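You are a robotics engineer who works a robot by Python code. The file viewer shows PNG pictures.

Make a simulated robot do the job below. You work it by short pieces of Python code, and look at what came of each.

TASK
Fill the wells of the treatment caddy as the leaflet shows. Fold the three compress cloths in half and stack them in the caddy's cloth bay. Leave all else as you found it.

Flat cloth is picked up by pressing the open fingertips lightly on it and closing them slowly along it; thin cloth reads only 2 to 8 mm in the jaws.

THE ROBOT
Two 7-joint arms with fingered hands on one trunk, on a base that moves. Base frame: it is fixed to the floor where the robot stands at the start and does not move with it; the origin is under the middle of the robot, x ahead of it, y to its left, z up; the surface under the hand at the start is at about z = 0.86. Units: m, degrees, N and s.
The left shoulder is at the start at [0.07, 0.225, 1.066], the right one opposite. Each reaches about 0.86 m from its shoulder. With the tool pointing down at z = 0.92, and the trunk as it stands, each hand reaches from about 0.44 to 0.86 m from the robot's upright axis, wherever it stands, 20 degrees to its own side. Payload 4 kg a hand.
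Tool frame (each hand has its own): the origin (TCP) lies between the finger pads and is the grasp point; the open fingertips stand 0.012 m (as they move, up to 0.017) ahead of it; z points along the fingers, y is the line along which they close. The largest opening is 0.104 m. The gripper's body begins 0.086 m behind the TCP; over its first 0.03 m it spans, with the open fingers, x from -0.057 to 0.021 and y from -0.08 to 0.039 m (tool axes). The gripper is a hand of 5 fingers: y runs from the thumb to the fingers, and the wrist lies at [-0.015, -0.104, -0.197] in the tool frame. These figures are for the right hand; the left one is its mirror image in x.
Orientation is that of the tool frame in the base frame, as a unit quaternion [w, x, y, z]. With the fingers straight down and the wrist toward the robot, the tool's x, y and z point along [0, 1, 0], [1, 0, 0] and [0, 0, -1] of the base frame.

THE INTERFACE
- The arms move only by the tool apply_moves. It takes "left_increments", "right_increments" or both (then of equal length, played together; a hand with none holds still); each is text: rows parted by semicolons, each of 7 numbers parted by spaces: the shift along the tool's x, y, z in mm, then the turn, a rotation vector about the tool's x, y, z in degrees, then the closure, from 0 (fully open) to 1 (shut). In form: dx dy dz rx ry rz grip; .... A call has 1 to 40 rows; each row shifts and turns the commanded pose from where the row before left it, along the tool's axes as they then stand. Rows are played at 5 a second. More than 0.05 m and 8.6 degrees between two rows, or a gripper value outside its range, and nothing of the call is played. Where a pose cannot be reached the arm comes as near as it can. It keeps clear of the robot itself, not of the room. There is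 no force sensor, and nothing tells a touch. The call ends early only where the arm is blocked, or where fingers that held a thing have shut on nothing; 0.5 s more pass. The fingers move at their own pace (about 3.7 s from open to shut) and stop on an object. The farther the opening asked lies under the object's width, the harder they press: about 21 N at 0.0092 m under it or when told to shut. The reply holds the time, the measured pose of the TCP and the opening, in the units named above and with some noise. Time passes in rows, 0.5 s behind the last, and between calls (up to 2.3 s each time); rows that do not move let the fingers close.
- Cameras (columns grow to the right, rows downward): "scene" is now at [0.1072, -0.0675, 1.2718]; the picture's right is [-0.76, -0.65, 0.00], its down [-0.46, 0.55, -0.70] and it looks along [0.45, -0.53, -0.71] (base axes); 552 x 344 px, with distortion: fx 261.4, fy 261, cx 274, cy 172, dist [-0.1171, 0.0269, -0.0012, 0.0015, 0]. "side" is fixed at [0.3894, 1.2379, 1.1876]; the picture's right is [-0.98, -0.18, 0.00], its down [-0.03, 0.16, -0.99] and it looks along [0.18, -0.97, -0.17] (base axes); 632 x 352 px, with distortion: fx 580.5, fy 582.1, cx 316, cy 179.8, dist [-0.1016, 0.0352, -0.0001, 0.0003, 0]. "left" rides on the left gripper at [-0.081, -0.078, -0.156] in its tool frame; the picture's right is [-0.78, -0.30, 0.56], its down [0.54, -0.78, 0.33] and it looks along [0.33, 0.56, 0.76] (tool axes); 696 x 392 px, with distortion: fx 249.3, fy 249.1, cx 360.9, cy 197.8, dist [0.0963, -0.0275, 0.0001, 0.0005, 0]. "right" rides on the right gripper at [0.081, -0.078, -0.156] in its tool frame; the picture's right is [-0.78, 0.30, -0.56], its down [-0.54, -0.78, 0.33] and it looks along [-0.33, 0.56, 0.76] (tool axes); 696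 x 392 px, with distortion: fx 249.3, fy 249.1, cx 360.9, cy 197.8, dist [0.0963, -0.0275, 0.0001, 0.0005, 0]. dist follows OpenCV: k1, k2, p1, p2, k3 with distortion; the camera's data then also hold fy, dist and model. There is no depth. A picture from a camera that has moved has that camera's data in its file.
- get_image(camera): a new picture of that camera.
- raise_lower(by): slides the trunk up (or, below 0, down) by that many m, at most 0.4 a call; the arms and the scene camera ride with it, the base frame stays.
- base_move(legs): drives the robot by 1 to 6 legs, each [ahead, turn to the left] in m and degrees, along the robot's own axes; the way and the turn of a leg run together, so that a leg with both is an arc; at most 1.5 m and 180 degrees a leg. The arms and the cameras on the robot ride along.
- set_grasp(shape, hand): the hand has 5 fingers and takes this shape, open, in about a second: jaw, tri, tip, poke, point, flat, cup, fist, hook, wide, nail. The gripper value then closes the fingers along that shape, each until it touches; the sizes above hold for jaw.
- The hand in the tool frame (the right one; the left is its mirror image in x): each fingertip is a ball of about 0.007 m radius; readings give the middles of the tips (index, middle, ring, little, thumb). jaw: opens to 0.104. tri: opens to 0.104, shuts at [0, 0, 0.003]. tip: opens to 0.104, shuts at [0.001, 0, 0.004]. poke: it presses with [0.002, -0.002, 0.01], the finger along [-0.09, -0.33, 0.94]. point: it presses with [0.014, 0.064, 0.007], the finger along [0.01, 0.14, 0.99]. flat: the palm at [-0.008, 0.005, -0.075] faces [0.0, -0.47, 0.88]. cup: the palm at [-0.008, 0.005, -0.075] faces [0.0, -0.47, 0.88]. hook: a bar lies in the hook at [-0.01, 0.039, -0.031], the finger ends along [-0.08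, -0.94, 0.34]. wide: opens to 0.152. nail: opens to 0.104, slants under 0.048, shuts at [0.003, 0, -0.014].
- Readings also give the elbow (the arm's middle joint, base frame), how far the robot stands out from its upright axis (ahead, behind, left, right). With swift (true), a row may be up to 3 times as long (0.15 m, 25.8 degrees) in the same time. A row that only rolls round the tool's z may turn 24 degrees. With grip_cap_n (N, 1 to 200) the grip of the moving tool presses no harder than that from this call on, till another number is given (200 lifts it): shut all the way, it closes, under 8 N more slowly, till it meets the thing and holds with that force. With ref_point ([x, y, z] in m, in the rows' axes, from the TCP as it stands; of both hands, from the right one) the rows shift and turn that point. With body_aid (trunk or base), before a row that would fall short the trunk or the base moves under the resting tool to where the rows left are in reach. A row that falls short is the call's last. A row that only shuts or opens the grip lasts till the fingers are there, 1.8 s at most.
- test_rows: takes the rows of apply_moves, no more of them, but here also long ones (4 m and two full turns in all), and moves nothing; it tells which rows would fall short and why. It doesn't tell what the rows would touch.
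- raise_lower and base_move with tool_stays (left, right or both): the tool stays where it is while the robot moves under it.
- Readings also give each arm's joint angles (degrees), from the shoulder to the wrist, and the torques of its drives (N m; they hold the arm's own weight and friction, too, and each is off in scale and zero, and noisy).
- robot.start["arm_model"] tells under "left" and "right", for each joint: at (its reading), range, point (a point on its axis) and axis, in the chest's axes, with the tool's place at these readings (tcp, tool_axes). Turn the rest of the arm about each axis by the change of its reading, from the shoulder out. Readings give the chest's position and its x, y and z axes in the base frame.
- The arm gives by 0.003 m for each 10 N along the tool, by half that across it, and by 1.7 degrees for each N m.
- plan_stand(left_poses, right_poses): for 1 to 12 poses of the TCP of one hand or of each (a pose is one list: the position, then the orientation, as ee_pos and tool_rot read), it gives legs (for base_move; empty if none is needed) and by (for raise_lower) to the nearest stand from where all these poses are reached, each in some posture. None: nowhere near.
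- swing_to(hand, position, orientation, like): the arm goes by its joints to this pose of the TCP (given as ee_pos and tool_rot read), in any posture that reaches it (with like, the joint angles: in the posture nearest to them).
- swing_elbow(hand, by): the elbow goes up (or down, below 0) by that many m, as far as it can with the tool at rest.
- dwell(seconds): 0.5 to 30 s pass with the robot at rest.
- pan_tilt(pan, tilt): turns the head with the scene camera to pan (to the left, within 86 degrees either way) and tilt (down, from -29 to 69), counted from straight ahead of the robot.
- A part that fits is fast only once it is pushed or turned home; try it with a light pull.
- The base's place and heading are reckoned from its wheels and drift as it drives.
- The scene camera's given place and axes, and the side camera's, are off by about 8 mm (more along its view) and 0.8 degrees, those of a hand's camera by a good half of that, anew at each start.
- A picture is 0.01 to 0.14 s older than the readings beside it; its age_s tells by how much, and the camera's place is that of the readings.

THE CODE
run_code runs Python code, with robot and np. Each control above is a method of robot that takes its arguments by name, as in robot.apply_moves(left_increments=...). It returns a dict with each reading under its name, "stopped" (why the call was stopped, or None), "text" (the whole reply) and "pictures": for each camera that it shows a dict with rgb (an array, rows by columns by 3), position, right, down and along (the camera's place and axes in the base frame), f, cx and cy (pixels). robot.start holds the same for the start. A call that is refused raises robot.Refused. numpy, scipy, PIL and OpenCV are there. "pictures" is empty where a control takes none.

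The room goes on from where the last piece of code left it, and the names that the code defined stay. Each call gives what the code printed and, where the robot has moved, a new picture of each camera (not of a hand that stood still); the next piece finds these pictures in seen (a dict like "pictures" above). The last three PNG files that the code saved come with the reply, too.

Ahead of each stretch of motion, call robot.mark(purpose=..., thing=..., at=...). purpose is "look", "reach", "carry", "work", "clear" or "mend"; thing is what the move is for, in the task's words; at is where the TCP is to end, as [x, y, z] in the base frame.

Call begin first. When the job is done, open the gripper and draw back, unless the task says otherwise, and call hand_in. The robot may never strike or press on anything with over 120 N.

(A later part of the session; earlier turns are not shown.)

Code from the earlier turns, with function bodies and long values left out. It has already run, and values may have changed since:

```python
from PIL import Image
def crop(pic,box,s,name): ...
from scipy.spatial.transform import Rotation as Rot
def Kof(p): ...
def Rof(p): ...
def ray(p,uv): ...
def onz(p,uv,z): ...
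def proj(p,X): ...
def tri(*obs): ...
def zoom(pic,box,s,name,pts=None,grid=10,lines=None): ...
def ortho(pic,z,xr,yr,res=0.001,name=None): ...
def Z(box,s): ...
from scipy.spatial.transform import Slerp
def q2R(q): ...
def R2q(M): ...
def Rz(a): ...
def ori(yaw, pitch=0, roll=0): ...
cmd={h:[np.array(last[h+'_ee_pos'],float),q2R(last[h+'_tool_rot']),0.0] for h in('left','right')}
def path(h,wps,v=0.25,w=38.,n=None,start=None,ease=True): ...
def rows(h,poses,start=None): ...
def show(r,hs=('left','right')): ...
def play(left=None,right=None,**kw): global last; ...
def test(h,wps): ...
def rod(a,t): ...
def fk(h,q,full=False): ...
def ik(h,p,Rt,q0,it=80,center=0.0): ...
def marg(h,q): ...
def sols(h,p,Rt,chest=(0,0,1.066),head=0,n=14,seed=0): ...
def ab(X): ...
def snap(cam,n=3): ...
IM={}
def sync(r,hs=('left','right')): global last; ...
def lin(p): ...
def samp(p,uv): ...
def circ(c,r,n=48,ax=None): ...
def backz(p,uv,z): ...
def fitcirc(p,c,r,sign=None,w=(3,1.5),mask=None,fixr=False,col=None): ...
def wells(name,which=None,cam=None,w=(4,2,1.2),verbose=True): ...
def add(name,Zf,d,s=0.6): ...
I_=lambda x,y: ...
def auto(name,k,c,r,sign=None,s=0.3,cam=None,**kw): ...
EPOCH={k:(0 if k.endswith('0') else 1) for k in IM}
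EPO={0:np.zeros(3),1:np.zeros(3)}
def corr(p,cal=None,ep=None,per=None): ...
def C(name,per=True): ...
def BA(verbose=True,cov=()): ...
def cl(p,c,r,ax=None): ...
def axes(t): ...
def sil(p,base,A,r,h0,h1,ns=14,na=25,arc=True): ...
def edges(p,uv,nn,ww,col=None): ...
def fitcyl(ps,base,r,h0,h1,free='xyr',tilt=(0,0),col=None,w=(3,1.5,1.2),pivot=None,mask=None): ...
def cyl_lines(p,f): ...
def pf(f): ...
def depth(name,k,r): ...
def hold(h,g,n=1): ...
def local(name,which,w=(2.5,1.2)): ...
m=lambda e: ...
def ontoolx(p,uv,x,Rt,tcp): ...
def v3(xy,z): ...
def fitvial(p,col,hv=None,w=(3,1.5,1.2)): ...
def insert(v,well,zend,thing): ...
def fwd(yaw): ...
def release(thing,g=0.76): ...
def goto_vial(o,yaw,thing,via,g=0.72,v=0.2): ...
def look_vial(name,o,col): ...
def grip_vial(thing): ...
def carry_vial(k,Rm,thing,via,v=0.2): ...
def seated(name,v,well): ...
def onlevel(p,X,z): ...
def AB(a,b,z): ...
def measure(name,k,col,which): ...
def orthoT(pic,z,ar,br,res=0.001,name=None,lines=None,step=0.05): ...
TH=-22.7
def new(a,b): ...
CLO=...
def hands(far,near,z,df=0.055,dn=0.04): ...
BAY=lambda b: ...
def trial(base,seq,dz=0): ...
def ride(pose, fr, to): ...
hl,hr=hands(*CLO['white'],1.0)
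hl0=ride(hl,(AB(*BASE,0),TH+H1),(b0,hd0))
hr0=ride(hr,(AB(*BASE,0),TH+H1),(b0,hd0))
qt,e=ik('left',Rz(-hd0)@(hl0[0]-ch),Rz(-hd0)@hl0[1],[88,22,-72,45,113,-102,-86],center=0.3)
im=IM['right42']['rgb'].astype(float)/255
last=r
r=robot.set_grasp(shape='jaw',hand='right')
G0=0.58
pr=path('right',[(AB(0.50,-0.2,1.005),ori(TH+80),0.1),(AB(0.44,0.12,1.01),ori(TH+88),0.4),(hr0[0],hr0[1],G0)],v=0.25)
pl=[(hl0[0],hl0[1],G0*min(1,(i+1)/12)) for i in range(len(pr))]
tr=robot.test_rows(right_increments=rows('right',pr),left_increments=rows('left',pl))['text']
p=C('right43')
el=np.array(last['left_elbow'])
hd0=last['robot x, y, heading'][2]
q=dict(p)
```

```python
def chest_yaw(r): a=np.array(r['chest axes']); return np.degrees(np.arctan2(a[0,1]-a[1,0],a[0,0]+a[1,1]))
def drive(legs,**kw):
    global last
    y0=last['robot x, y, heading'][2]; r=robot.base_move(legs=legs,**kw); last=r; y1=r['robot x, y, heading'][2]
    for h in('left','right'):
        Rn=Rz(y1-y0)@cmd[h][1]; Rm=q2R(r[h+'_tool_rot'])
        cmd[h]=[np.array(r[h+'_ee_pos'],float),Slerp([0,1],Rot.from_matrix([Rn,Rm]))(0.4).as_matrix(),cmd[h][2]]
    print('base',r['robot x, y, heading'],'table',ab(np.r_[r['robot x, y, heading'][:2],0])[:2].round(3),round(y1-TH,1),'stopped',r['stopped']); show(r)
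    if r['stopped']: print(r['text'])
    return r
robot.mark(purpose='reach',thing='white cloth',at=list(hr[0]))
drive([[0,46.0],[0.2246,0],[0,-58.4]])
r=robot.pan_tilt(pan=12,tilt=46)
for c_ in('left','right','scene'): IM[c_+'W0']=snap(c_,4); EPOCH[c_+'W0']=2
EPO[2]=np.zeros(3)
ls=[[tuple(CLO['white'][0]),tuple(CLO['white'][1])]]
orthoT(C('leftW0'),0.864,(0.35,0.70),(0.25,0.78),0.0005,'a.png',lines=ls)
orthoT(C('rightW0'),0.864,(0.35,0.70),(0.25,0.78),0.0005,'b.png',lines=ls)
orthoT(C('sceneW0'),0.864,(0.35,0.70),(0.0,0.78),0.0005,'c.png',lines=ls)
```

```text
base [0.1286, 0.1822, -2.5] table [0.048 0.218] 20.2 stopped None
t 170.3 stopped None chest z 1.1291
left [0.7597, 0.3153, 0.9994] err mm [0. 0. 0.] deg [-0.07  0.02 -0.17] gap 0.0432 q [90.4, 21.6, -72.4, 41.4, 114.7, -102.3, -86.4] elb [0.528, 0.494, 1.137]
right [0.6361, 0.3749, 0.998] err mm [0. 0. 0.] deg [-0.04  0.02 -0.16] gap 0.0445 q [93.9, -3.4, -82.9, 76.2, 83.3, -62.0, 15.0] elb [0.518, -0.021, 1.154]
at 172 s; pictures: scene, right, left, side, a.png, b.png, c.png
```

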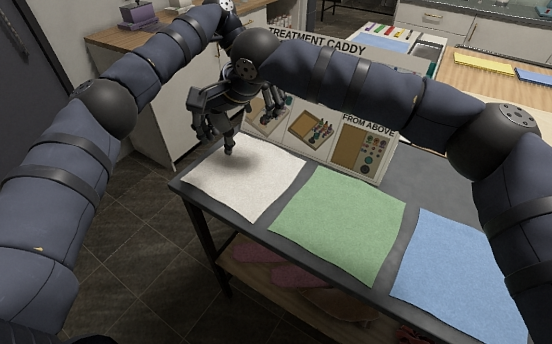

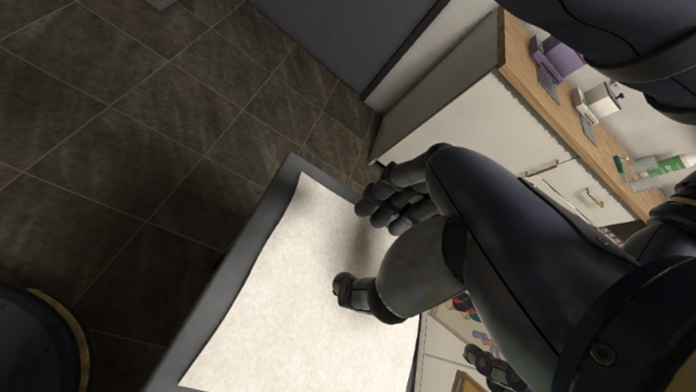

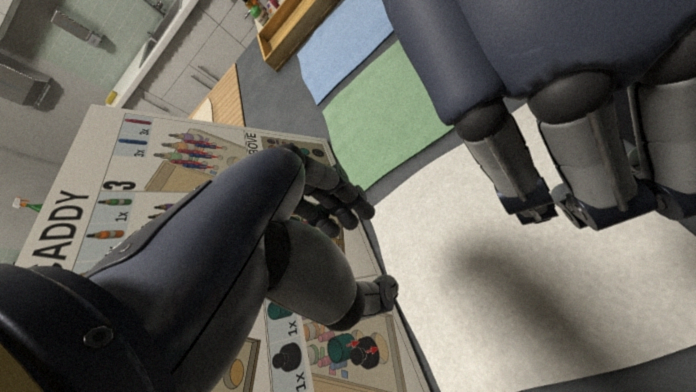

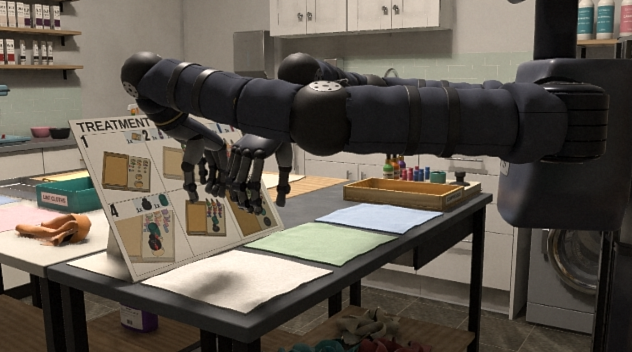

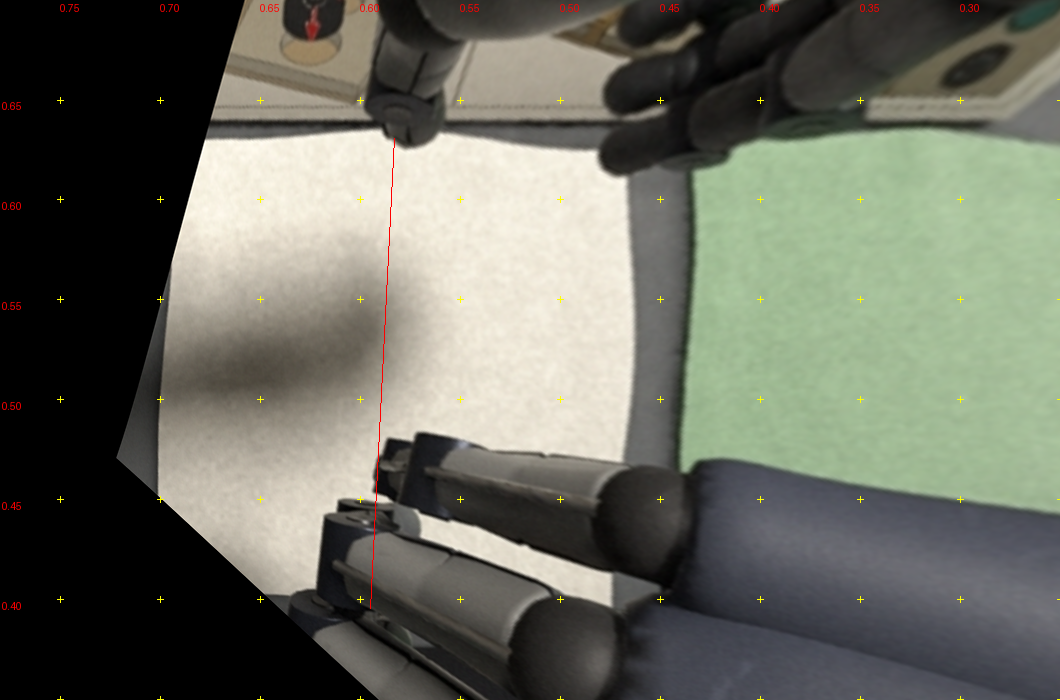

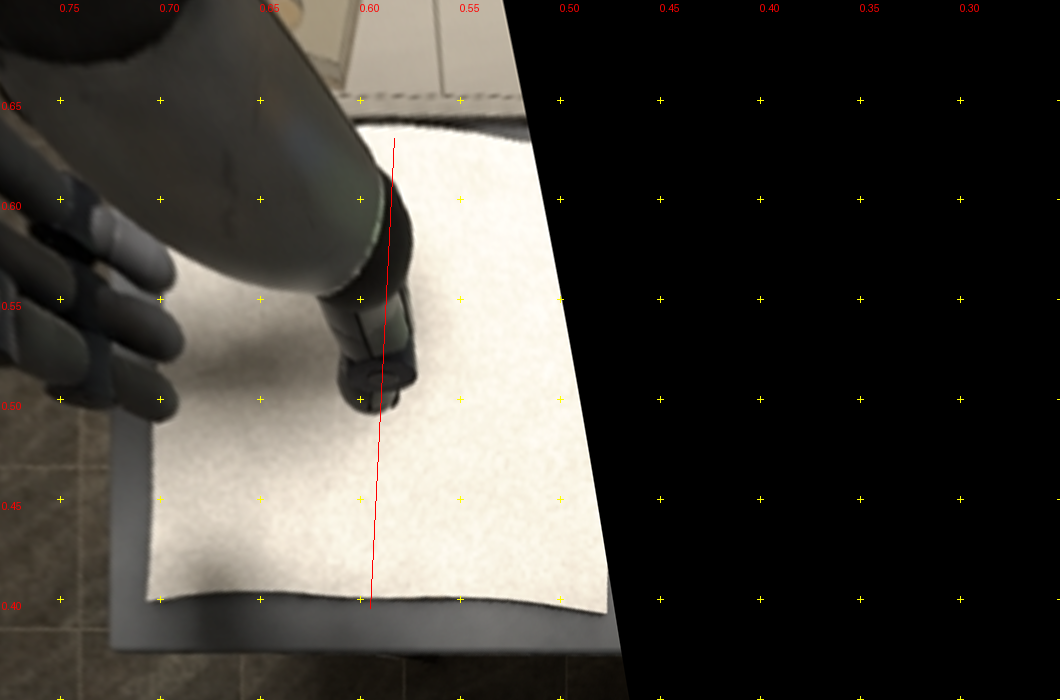

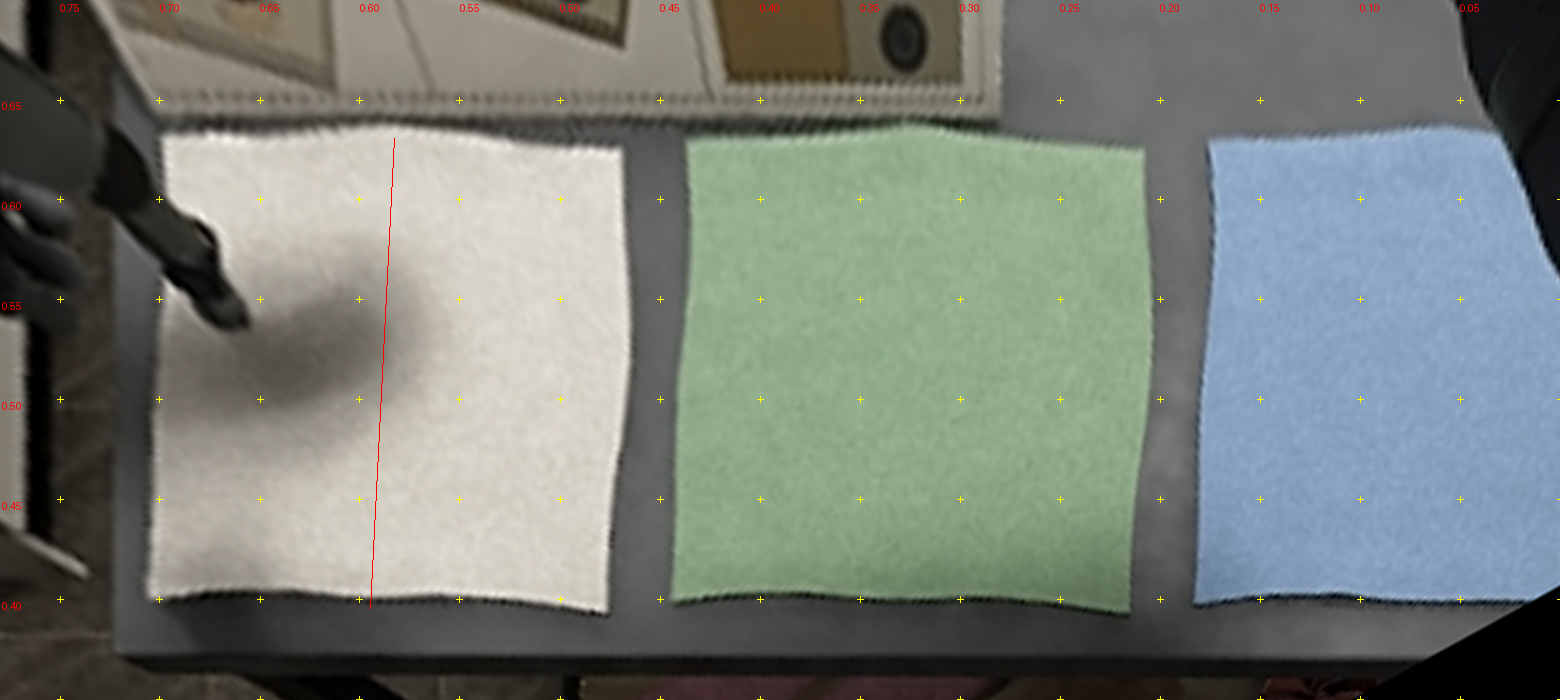

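```python
CLO['white']=(np.array([0.634,0.579]),np.array([0.400,0.590]))
def both(wl,wr,**kw):
    a=path('left',wl,**kw); b=path('right',wr,**kw); n=max(len(a),len(b))
    kw=dict(kw); kw['n']=n
    return path('left',wl,**kw),path('right',wr,**kw)
def play2(a,b,check=True,**kw):
    if check:
        tr=robot.test_rows(left_increments=rows('left',a),right_increments=rows('right',b))['text']
        if not tr.startswith('every row'): print(tr); raise RuntimeError('reach')
    return play(left=a,right=b,**kw)
def force(h,r1,r0):
    q=np.array(r1[h+'_joint angles']); c,Rc,pts,axs=fk(h,q,True); J=np.cross(axs,c-pts)
    dt=np.array(r1[h+'_joint torques'])-np.array(r0[h+'_joint torques']); wgt=np.array([1,1,1,1.5,3,3,3.])
    F=np.linalg.solve((J*wgt[:,None]**2).T@J+0.01*np.eye(3),(J*wgt[:,None]**2).T@dt); return -F
def tips():
    for h in('left','right'): print(h,np.array(last[h+'_fingertips'])[[0,1,4]].tolist())
hl,hr=hands(*CLO['white'],0.880)
robot.mark(purpose='reach',thing='white cloth',at=list(hr[0]-[0,0,0.006]))
a,b=both([(hl[0]+[0,0,0.05],hl[1],G0),(hl[0],hl[1],G0)],[(hr[0]+[0,0,0.05],hr[1],G0),(hr[0],hr[1],G0)],v=0.09)
r0=play2(a,b); tips()
for c_ in('left','right'): IM[c_+'W1']=snap(c_,3); EPOCH[c_+'W1']=2
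def down(dz):
    return play(left=[(cmd['left'][0]-[0,0,dz*s],cmd['left'][1],cmd['left'][2]) for s in(0.6,1)],right=[(cmd['right'][0]-[0,0,dz*s],cmd['right'][1],cmd['right'][2]) for s in(0.6,1)])
r1=down(0.006); tips()
for h in('left','right'): print(h,'force on the hand',force(h,r1,r0).round(1),r0[h+'_joint torques'],r1[h+'_joint torques'])
```

```text
t 173.6 stopped None chest z 1.129
left [0.7587, 0.3131, 0.8793] err mm [ 0.1  0.  -0.7] deg [-0.09  0.14 -0.26] gap 0.0432 q [79.4, 22.2, -73.9, 42.9, 111.6, -93.1, -92.6] elb [0.523, 0.498, 1.077]
right [0.633, 0.3729, 0.8796] err mm [ 0.2  0.1 -0.4] deg [-0.2   0.16 -0.15] gap 0.0445 q [84.3, -2.5, -92.1, 77.7, 74.9, -51.4, 17.0] elb [0.517, -0.025, 1.096]
left [[-0.0059, 0.029, 0.0042], [0.0114, 0.0291, 0.004], [0.0001, -0.0291, 0.0032]]
right [[0.006, 0.0295, 0.0036], [-0.0106, 0.0294, 0.0035], [0.0002, -0.0301, 0.0033]]
t 174.4 stopped None chest z 1.1291
left [0.7582, 0.3127, 0.8747] err mm [-0.4 -0.4  0.7] deg [-0.22  0.05 -0.26] gap 0.044 q [79.0, 22.1, -73.8, 42.6, 111.4, -92.8, -93.0] elb [0.522, 0.497, 1.075]
right [0.6322, 0.3726, 0.8749] err mm [-0.6 -0.2  0.9] deg [-0.31  0.19 -0.15] gap 0.0445 q [83.8, -2.4, -92.4, 77.7, 74.3, -51.0, 17.2] elb [0.517, -0.026, 1.093]
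left [[-0.0064, 0.0283, 0.0045], [0.0108, 0.0283, 0.0034], [0.0006, -0.0302, 0.0032]]
right [[0.006, 0.0295, 0.0036], [-0.0106, 0.0294, 0.0035], [0.0002, -0.0301, 0.0033]]
left force on the hand [ 0.6 -0.2  1.9] [18.31, 0.62, 3.6, 2.2, 0.55, -0.02, -0.06] [16.99, 0.83, 3.02, 2.1, 0.37, -0.12, -0.05]
right force on the hand [0.1 0.1 1.6] [17.14, 0.11, 8.5, 2.31, -0.21, 0.56, 0.17] [16.4, 0.18, 7.8, 2.27, -0.2, 0.37, 0.18]
at 174 s; pictures: scene, right, left, side
```

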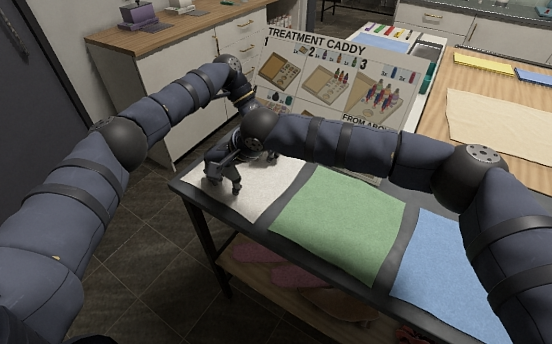

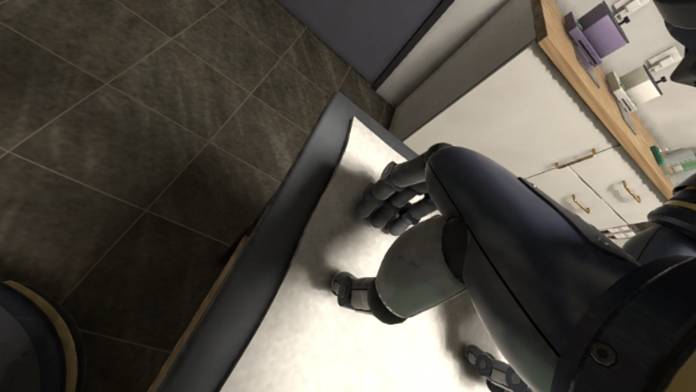

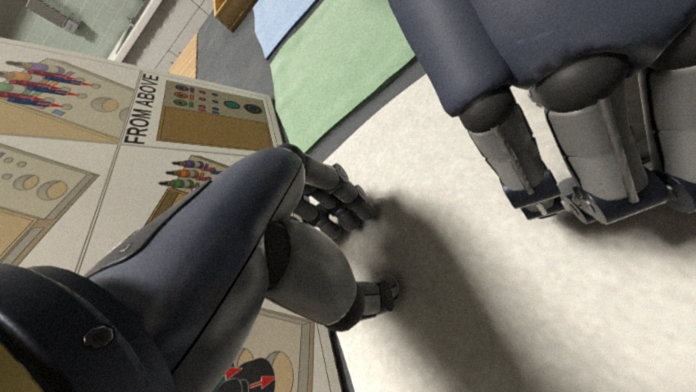

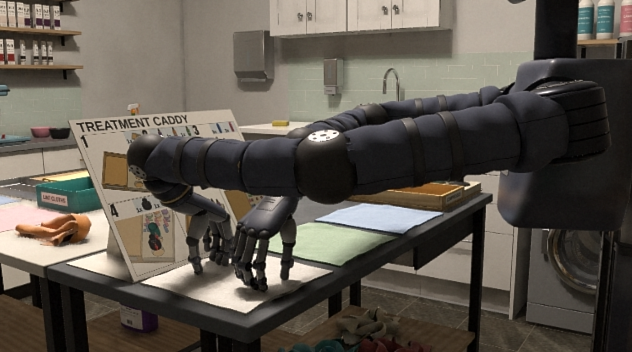

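```python
def pinch(dz,g0):
    gs=[g0,g0]+list(np.arange(g0+0.035,0.87,0.035))+[1.0,1.0]
    out={h:[(cmd[h][0]-[0,0,dz],cmd[h][1],g) for g in gs] for h in('left','right')}
    return play(left=out['left'],right=out['right'],grip_cap_n=15)
r2=pinch(0.0012,G0); tips()
for h in('left','right'): print(h,'force on the hand',force(h,r2,r0).round(1))
for c_ in('left','right','scene','side'): IM[c_+'W2']=snap(c_,3); EPOCH[c_+'W2']=2
zoom(IM['leftW2'],(280,60,696,392),3,'a.png',grid=0)
zoom(IM['rightW2'],(180,90,520,392),3,'b.png',grid=0)
zoom(IM['sideW2'],(120,190,350,330),5,'c.png',grid=0)
```

```text
t 177.4 stopped None chest z 1.129
left [0.7582, 0.3125, 0.8736] err mm [-0.4 -0.6  0.8] deg [-0.22  0.05 -0.26] gap 0.0122 q [78.9, 22.1, -73.8, 42.6, 111.4, -92.8, -93.1] elb [0.522, 0.497, 1.074]
right [0.6319, 0.3727, 0.8744] err mm [-0.9 -0.1  1.6] deg [-0.2   0.16 -0.01] gap 0.0104 q [83.8, -2.5, -92.5, 77.7, 74.2, -51.0, 17.2] elb [0.517, -0.025, 1.093]
left [[-0.0062, 0.0132, 0.0031], [0.0104, 0.0113, 0.0037], [-0.0026, -0.0045, -0.0004]]
right [[0.0063, 0.0105, 0.0034], [-0.0104, 0.0116, 0.0044], [0.0011, -0.0037, -0.0001]]
left force on the hand [-0.1 -1.4  2.3]
right force on the hand [0.6 1.2 1.7]
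at 177 s; pictures: scene, right, left, side, a.png, b.png, c.png
```

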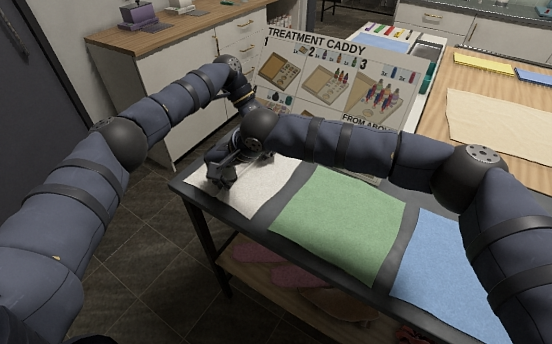

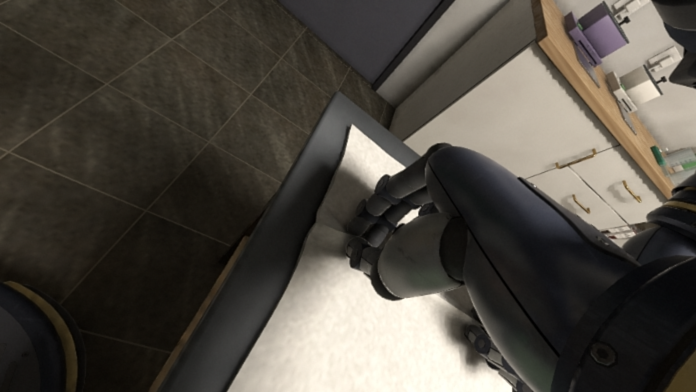

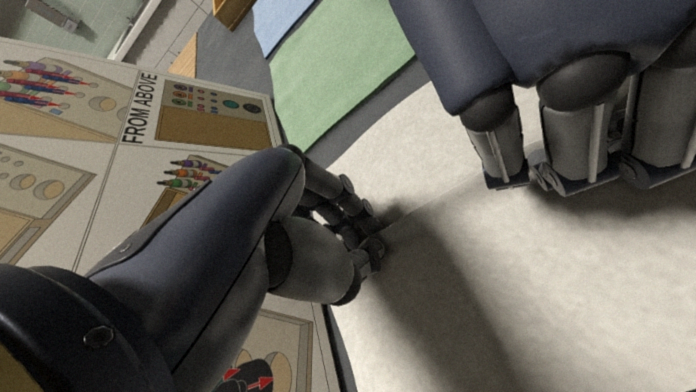

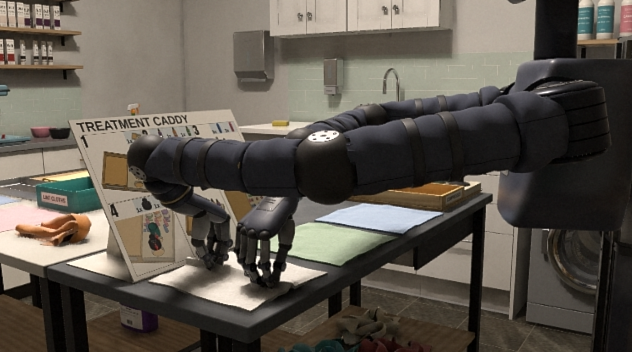

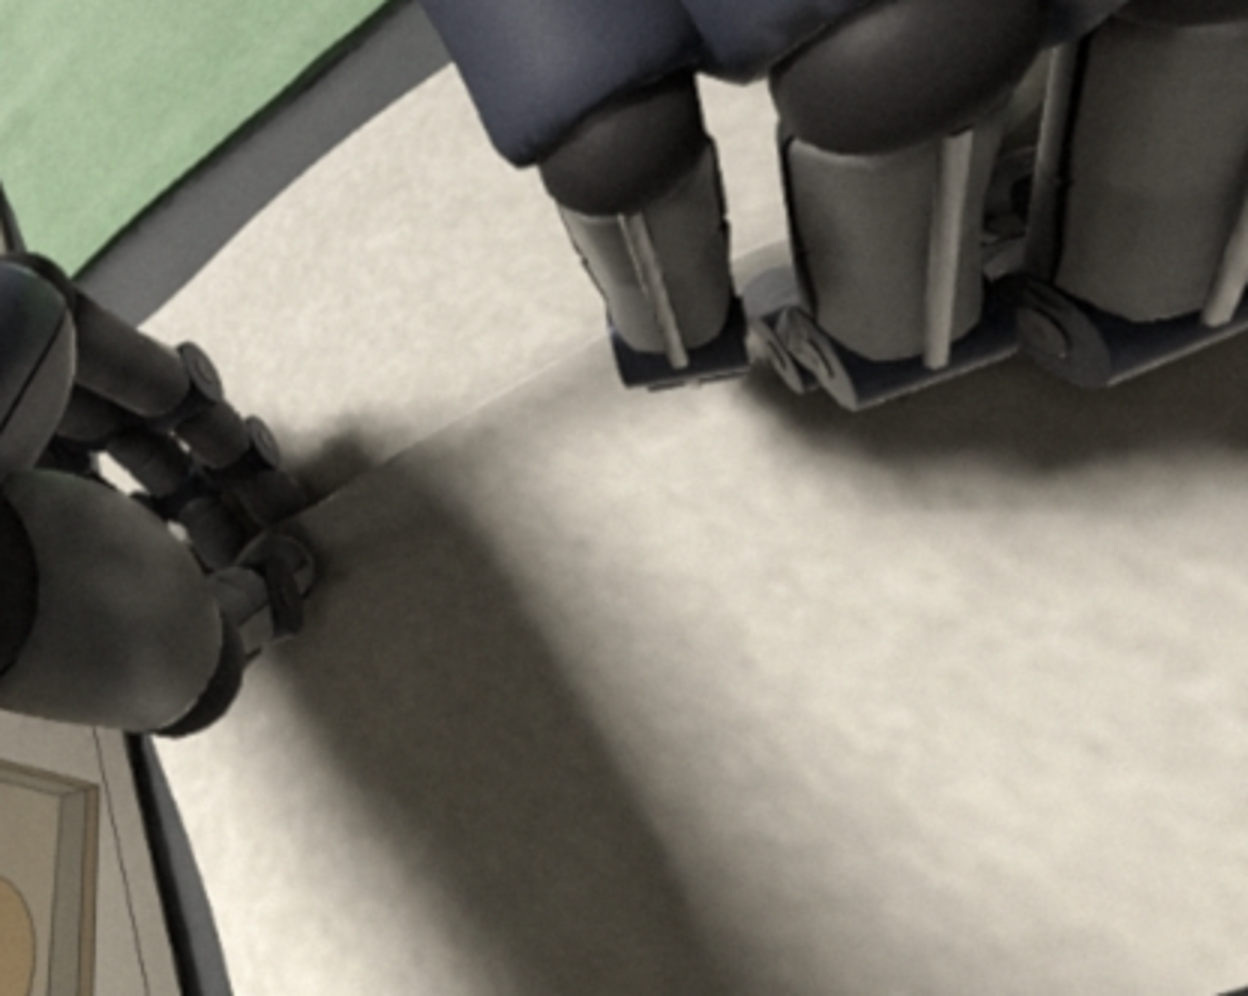

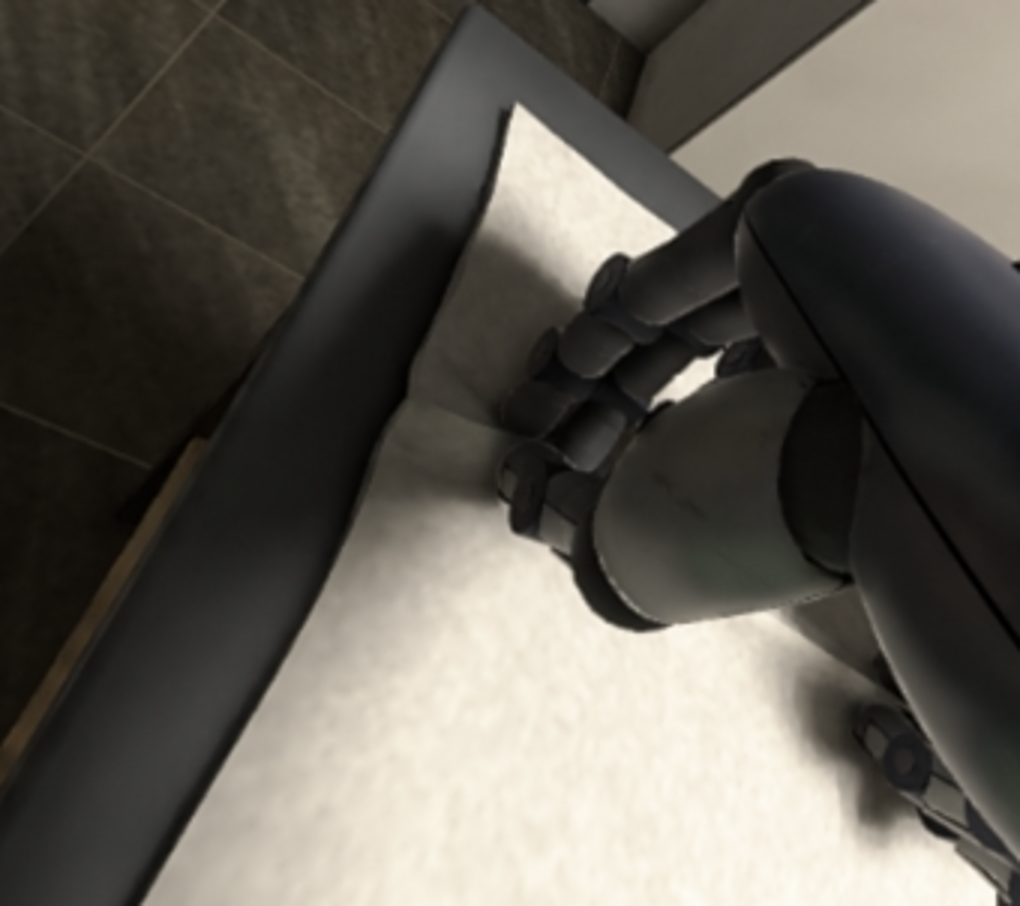

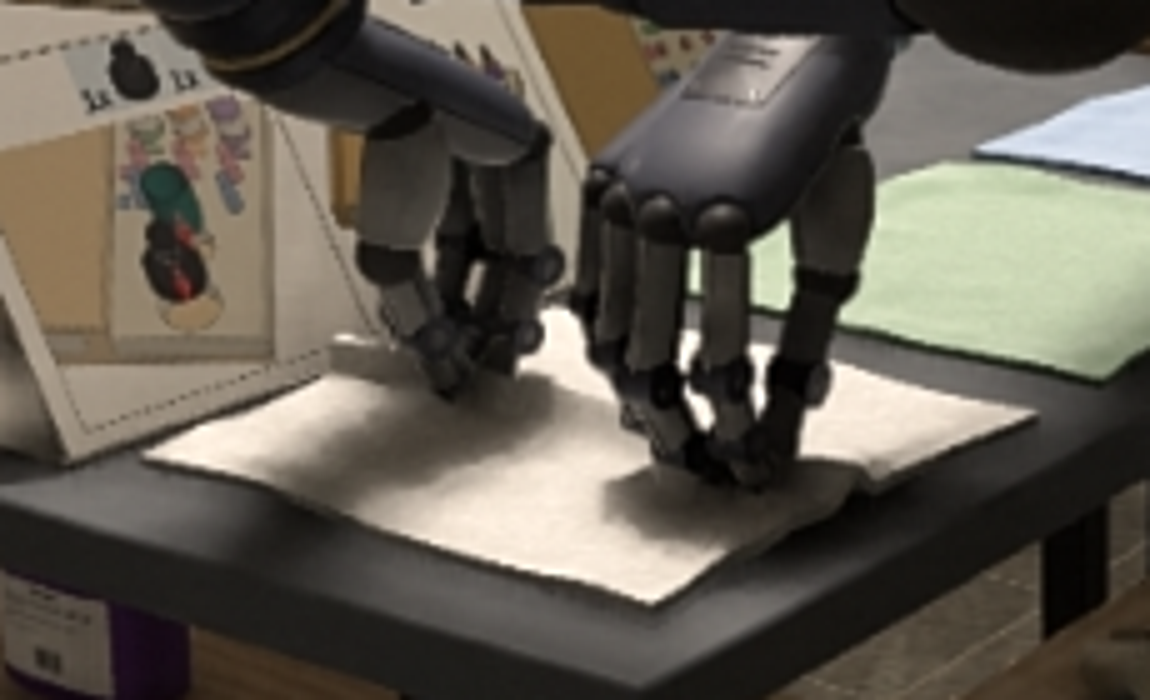

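```python
ls=[[tuple(CLO['white'][0]),tuple(CLO['white'][1])],[(0.632,0.6985),(0.400,0.706)],[(0.626,0.469),(0.393,0.476)]]
orthoT(C('leftW2'),0.864,(0.35,0.70),(0.42,0.78),0.0005,'a.png',lines=ls)
orthoT(C('sceneW2'),0.864,(0.35,0.70),(0.40,0.78),0.0005,'b.png',lines=ls)
o1=orthoT(C('side0'),0.864,(0.35,0.70),(0.40,0.78),0.0005,lines=ls); o2=orthoT(C('sideW2'),0.864,(0.35,0.70),(0.40,0.78),0.0005,lines=ls)
Image.fromarray(np.hstack([np.array(o1),np.array(o2)])).save('c.png')
print(last['left_fingertips'],last['right_fingertips'])
```

```text
[[-0.0062, 0.0132, 0.0031], [0.0104, 0.0113, 0.0037], [0.0276, 0.0095, 0.0005], [0.0419, 0.0117, -0.0129], [-0.0026, -0.0045, -0.0004]] [[0.0063, 0.0105, 0.0034], [-0.0104, 0.0116, 0.0044], [-0.0282, 0.0074, 0.0001], [-0.0432, 0.0099, -0.0116], [0.0011, -0.0037, -0.0001]]
at 177 s; pictures: a.png, b.png, c.png
```

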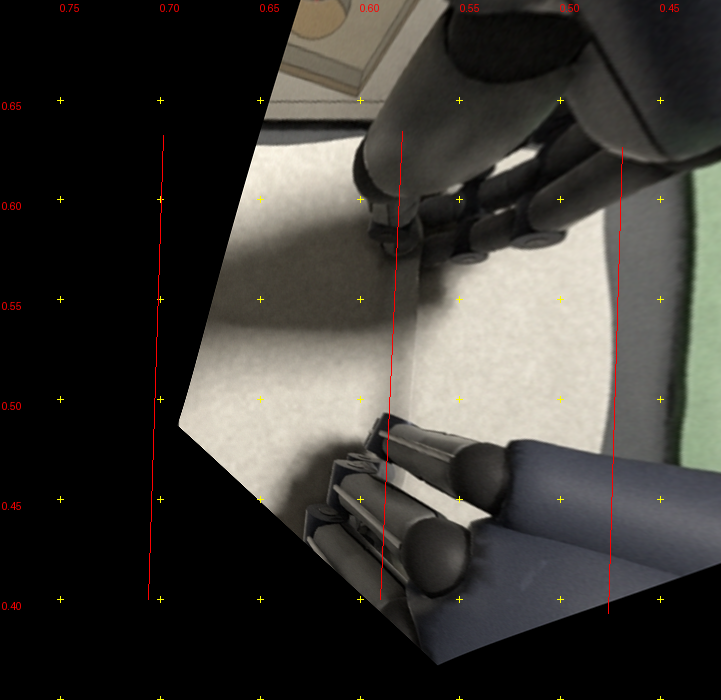

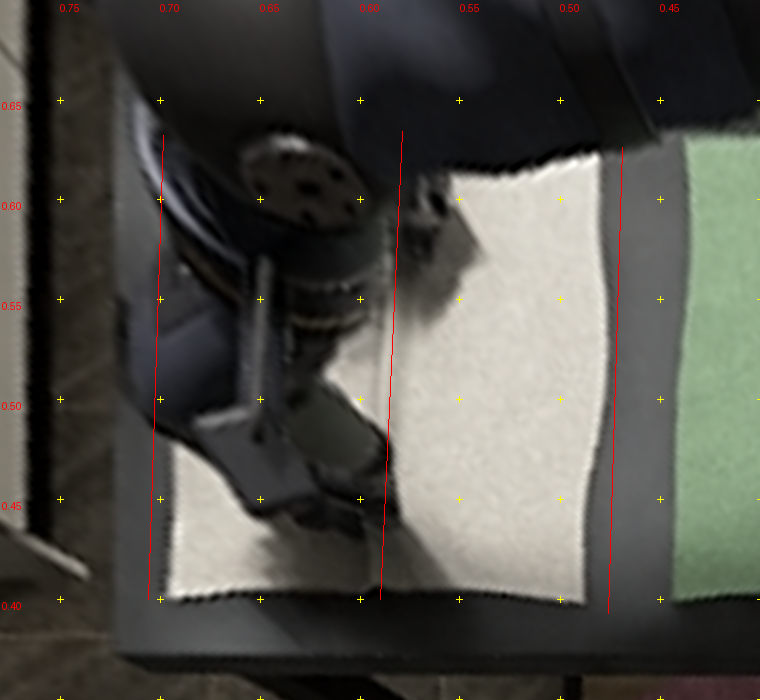

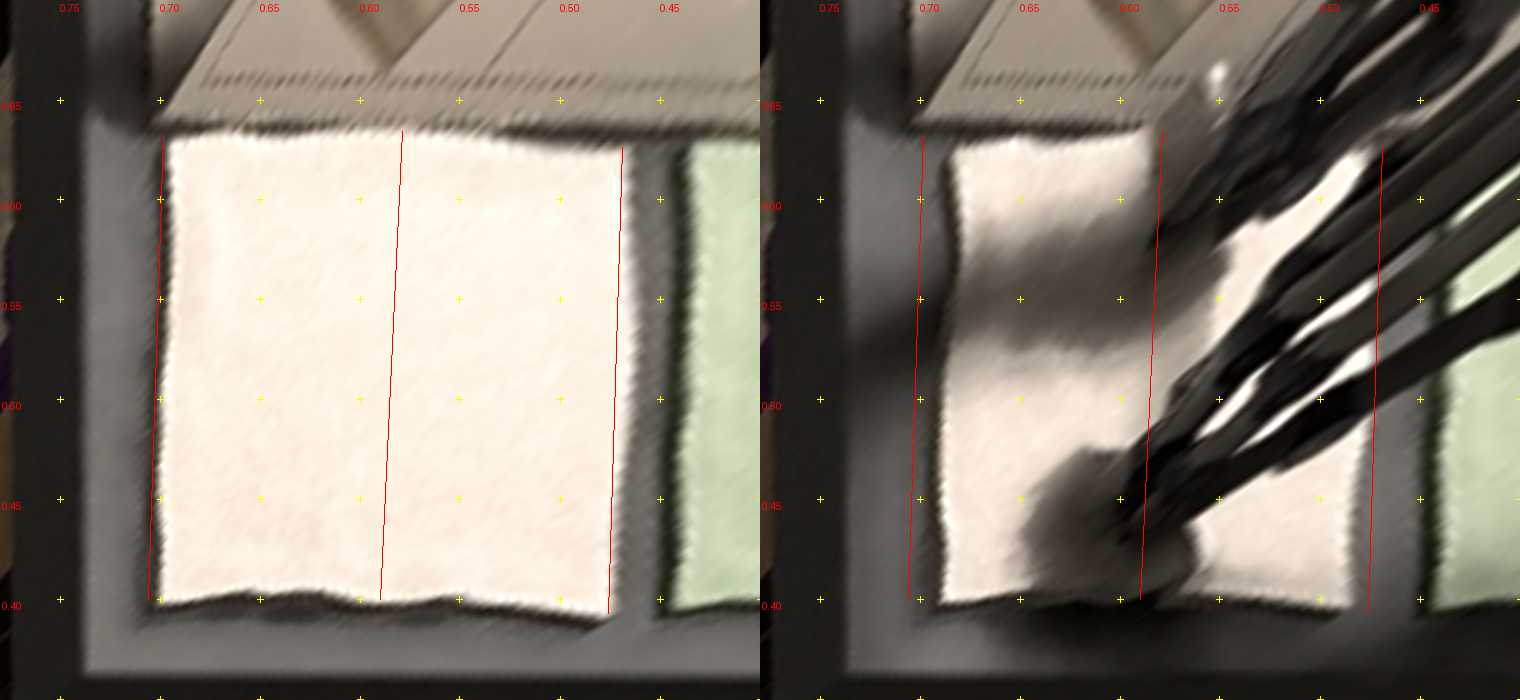

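```python
def lift(dz,v=0.04):
    a,b=both([(cmd['left'][0]+[0,0,dz],None,None)],[(cmd['right'][0]+[0,0,dz],None,None)],v=v); return play2(a,b)
robot.mark(purpose='work',thing='white cloth',at=list(cmd['right'][0]+[0,0,0.135]))
lift(0.04,0.03); tips()
for c_ in('left','right','scene','side'): IM[c_+'W3']=snap(c_,2); EPOCH[c_+'W3']=2
zoom(IM['leftW3'],(280,60,696,392),3,'a.png',grid=0)
zoom(IM['rightW3'],(180,90,520,392),3,'b.png',grid=0)
zoom(IM['sideW3'],(120,170,350,330),5,'c.png',grid=0)
```

```text
t 179.2 stopped None chest z 1.128
left [0.7583, 0.3134, 0.9127] err mm [-0.3  0.3 -0.1] deg [-0.09  0.14 -0.26] gap 0.0098 q [81.9, 22.7, -72.3, 44.2, 111.6, -95.8, -89.9] elb [0.524, 0.5, 1.09]
right [0.6327, 0.3727, 0.9132] err mm [-0.1 -0.1  0.4] deg [-0.2   0.16 -0.15] gap 0.0077 q [87.9, -2.3, -90.4, 78.5, 78.0, -53.8, 17.0] elb [0.519, -0.027, 1.116]
left [[-0.0058, 0.0135, 0.0041], [0.0105, 0.0097, 0.0036], [-0.0008, -0.0037, -0.0001]]
right [[0.0067, 0.0108, 0.0034], [-0.0104, 0.0116, 0.0044], [0.0013, -0.0052, 0.0008]]
at 179 s; pictures: scene, right, left, side, a.png, b.png, c.png
```

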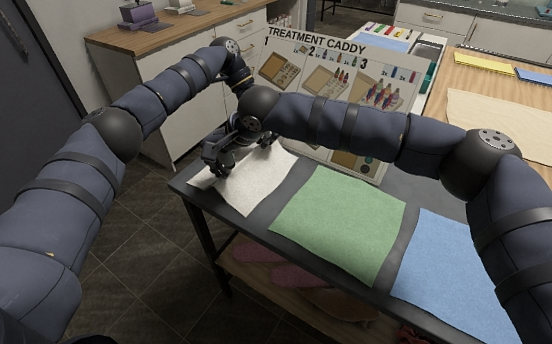

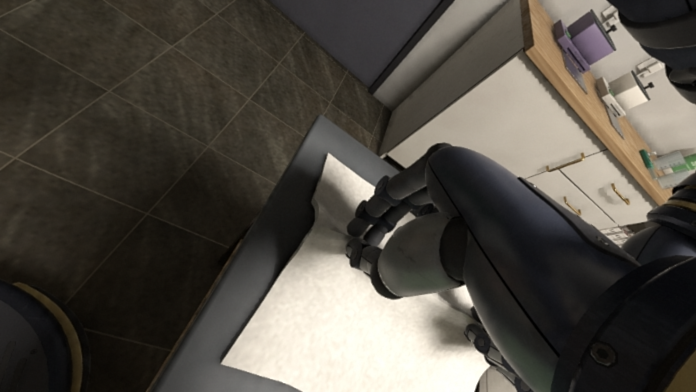

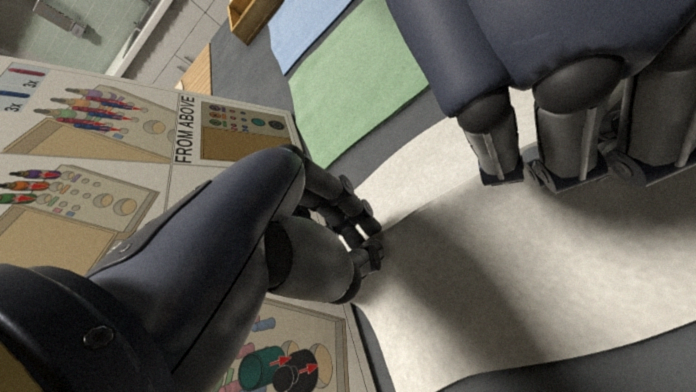

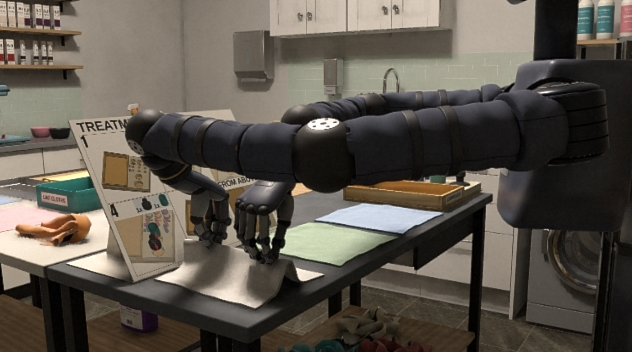

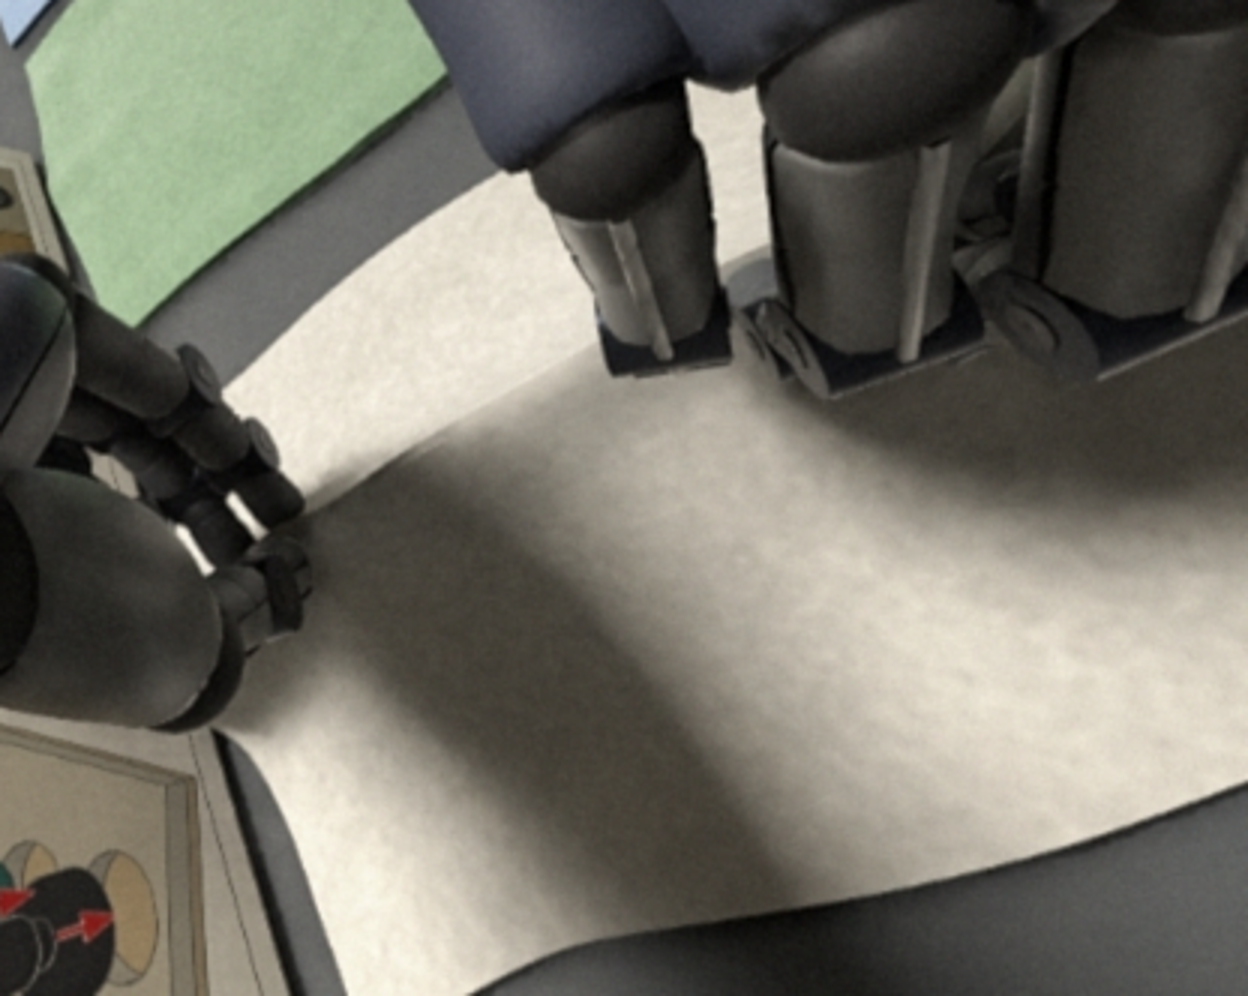

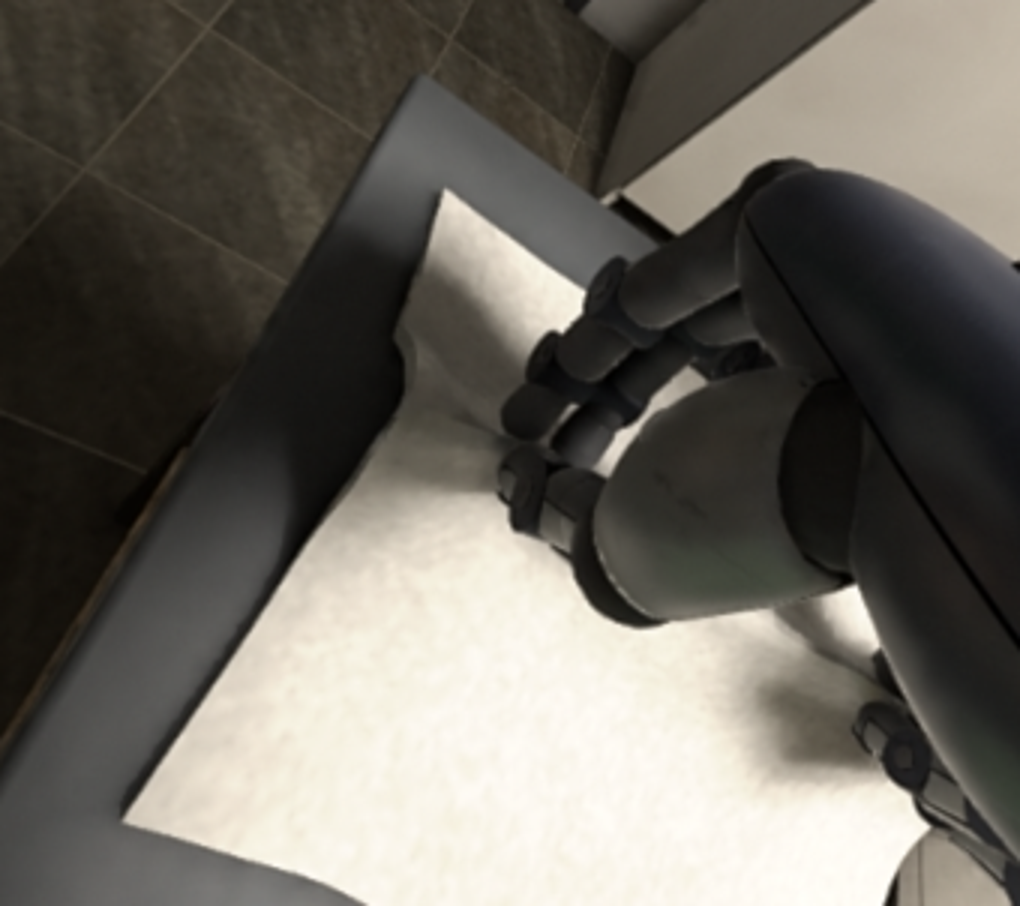

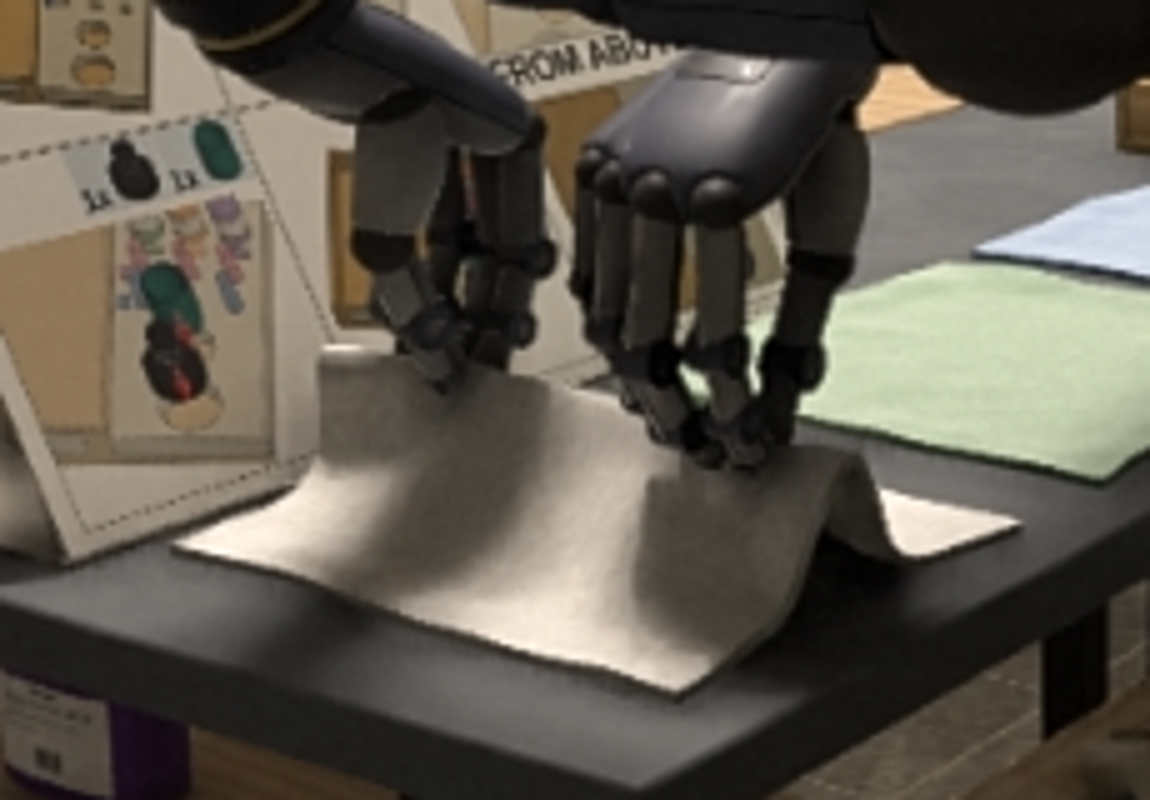

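```python
def pair(a,b,z,ang=0,sep=None):
    """near (right) pinch at a, middle of the line at b; the line turned by ang"""
    sep=sep or SEP; u=np.array([np.cos(np.radians(ang)),np.sin(np.radians(ang))]); m=np.array([a+sep/2,b])
    return (AB(*(m+u*sep/2),z),ori(TH+ang-90),1.0),(AB(*(m-u*sep/2),z),ori(TH+ang+90),1.0)
SEP=np.linalg.norm(np.array(last['left_ee_pos'])-last['right_ee_pos']); print(SEP,ab(cmd['left'][0]),ab(cmd['right'][0]))
SEP-=0.001
a,b=both([(cmd['left'][0]+[0,0,0.097],None,None)],[(cmd['right'][0]+[0,0,0.097],None,None)],v=0.055)
play2(a,b); tips()
for c_ in('left','right','scene','side'): IM[c_+'W4']=snap(c_,2); EPOCH[c_+'W4']=2
zoom(IM['sceneW4'],(150,70,350,240),5,'a.png',grid=0)
zoom(IM['sideW4'],(120,140,350,320),5,'c.png',grid=0)
l,r_=pair(0.435,0.19,1.01)
a,b=both([l],[r_],v=0.13)
print(robot.test_rows(left_increments=rows('left',a),right_increments=rows('right',b))['text'])
trial((0.048,0.218),[('mid',hd,(l[:2],r_[:2])) for hd in(20,5,-10,-25,-38)],0.06)
```

```text
0.13889600426218165 [0.5791 0.5816 0.9128] [0.44   0.5881 0.9128]
t 181.5 stopped None chest z 1.1292
left [0.7586, 0.3123, 1.0101] err mm [-0.  -0.8  0.3] deg [-0.09  0.14 -0.37] gap 0.0098 q [91.0, 21.1, -71.2, 41.2, 114.2, -103.3, -85.5] elb [0.528, 0.492, 1.141]
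right [0.6328, 0.3729, 1.0094] err mm [-0.   0.1 -0.4] deg [-0.2   0.16 -0.01] gap 0.0077 q [98.4, -2.7, -86.6, 76.7, 88.7, -59.1, 14.9] elb [0.515, -0.024, 1.179]
left [[-0.0058, 0.0135, 0.0041], [0.0105, 0.0097, 0.0036], [-0.0008, -0.0037, -0.0001]]
right [[0.0067, 0.0108, 0.0034], [-0.0104, 0.0116, 0.0044], [0.0013, -0.0052, 0.0008]]
every row is in reach
left fingertips at the last pose, as now bent (base frame): [[0.59, -0.055, 1.006], [0.607, -0.059, 1.007], [0.623, -0.063, 1.01], [0.637, -0.071, 1.022], [0.601, -0.042, 1.01]]
right fingertips at the last pose, as now bent (base frame): [[0.472, 0.02, 1.007], [0.488, 0.013, 1.007], [0.501, 0.002, 1.01], [0.515, -0.003, 1.023], [0.47, 0.003, 1.01]]
mid         20  |   89   -9  -72   58  105  -77  -43 m 13 e0.000 el [0.36 0.5  1.13] |   87   70  -69  136  105  -66   -3 m  7 e0.000 el [ 0.41 -0.21  1.13]
mid          5  |   86   13  -70   79  101  -75  -30 m 36 e0.000 el [0.42 0.54 1.12] |   85   47  -69  124  102  -69   -7 m 19 e0.000 el [ 0.39 -0.21  1.12]
mid        -10  |   83   36  -67   95  100  -74  -21 m 40 e0.000 el [0.46 0.56 1.11] |   85   26  -71  111  102  -71  -14 m 32 e0.000 el [ 0.35 -0.2   1.11]
mid        -25  |   80   60  -63  109  101  -72  -16 m 34 e0.000 el [0.48 0.57 1.11] |   87    7  -73   97  104  -72  -25 m 30 e0.000 el [ 0.31 -0.17  1.12]
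mid        -38  |   73   83  -57  119  106  -69  -16 m 24 e0.000 el [0.49 0.58 1.13] |   89   -8  -75   84  109  -73  -35 m 14 e0.000 el [ 0.26 -0.15  1.13]
at 183 s; pictures: scene, right, left, side, a.png, c.png
```

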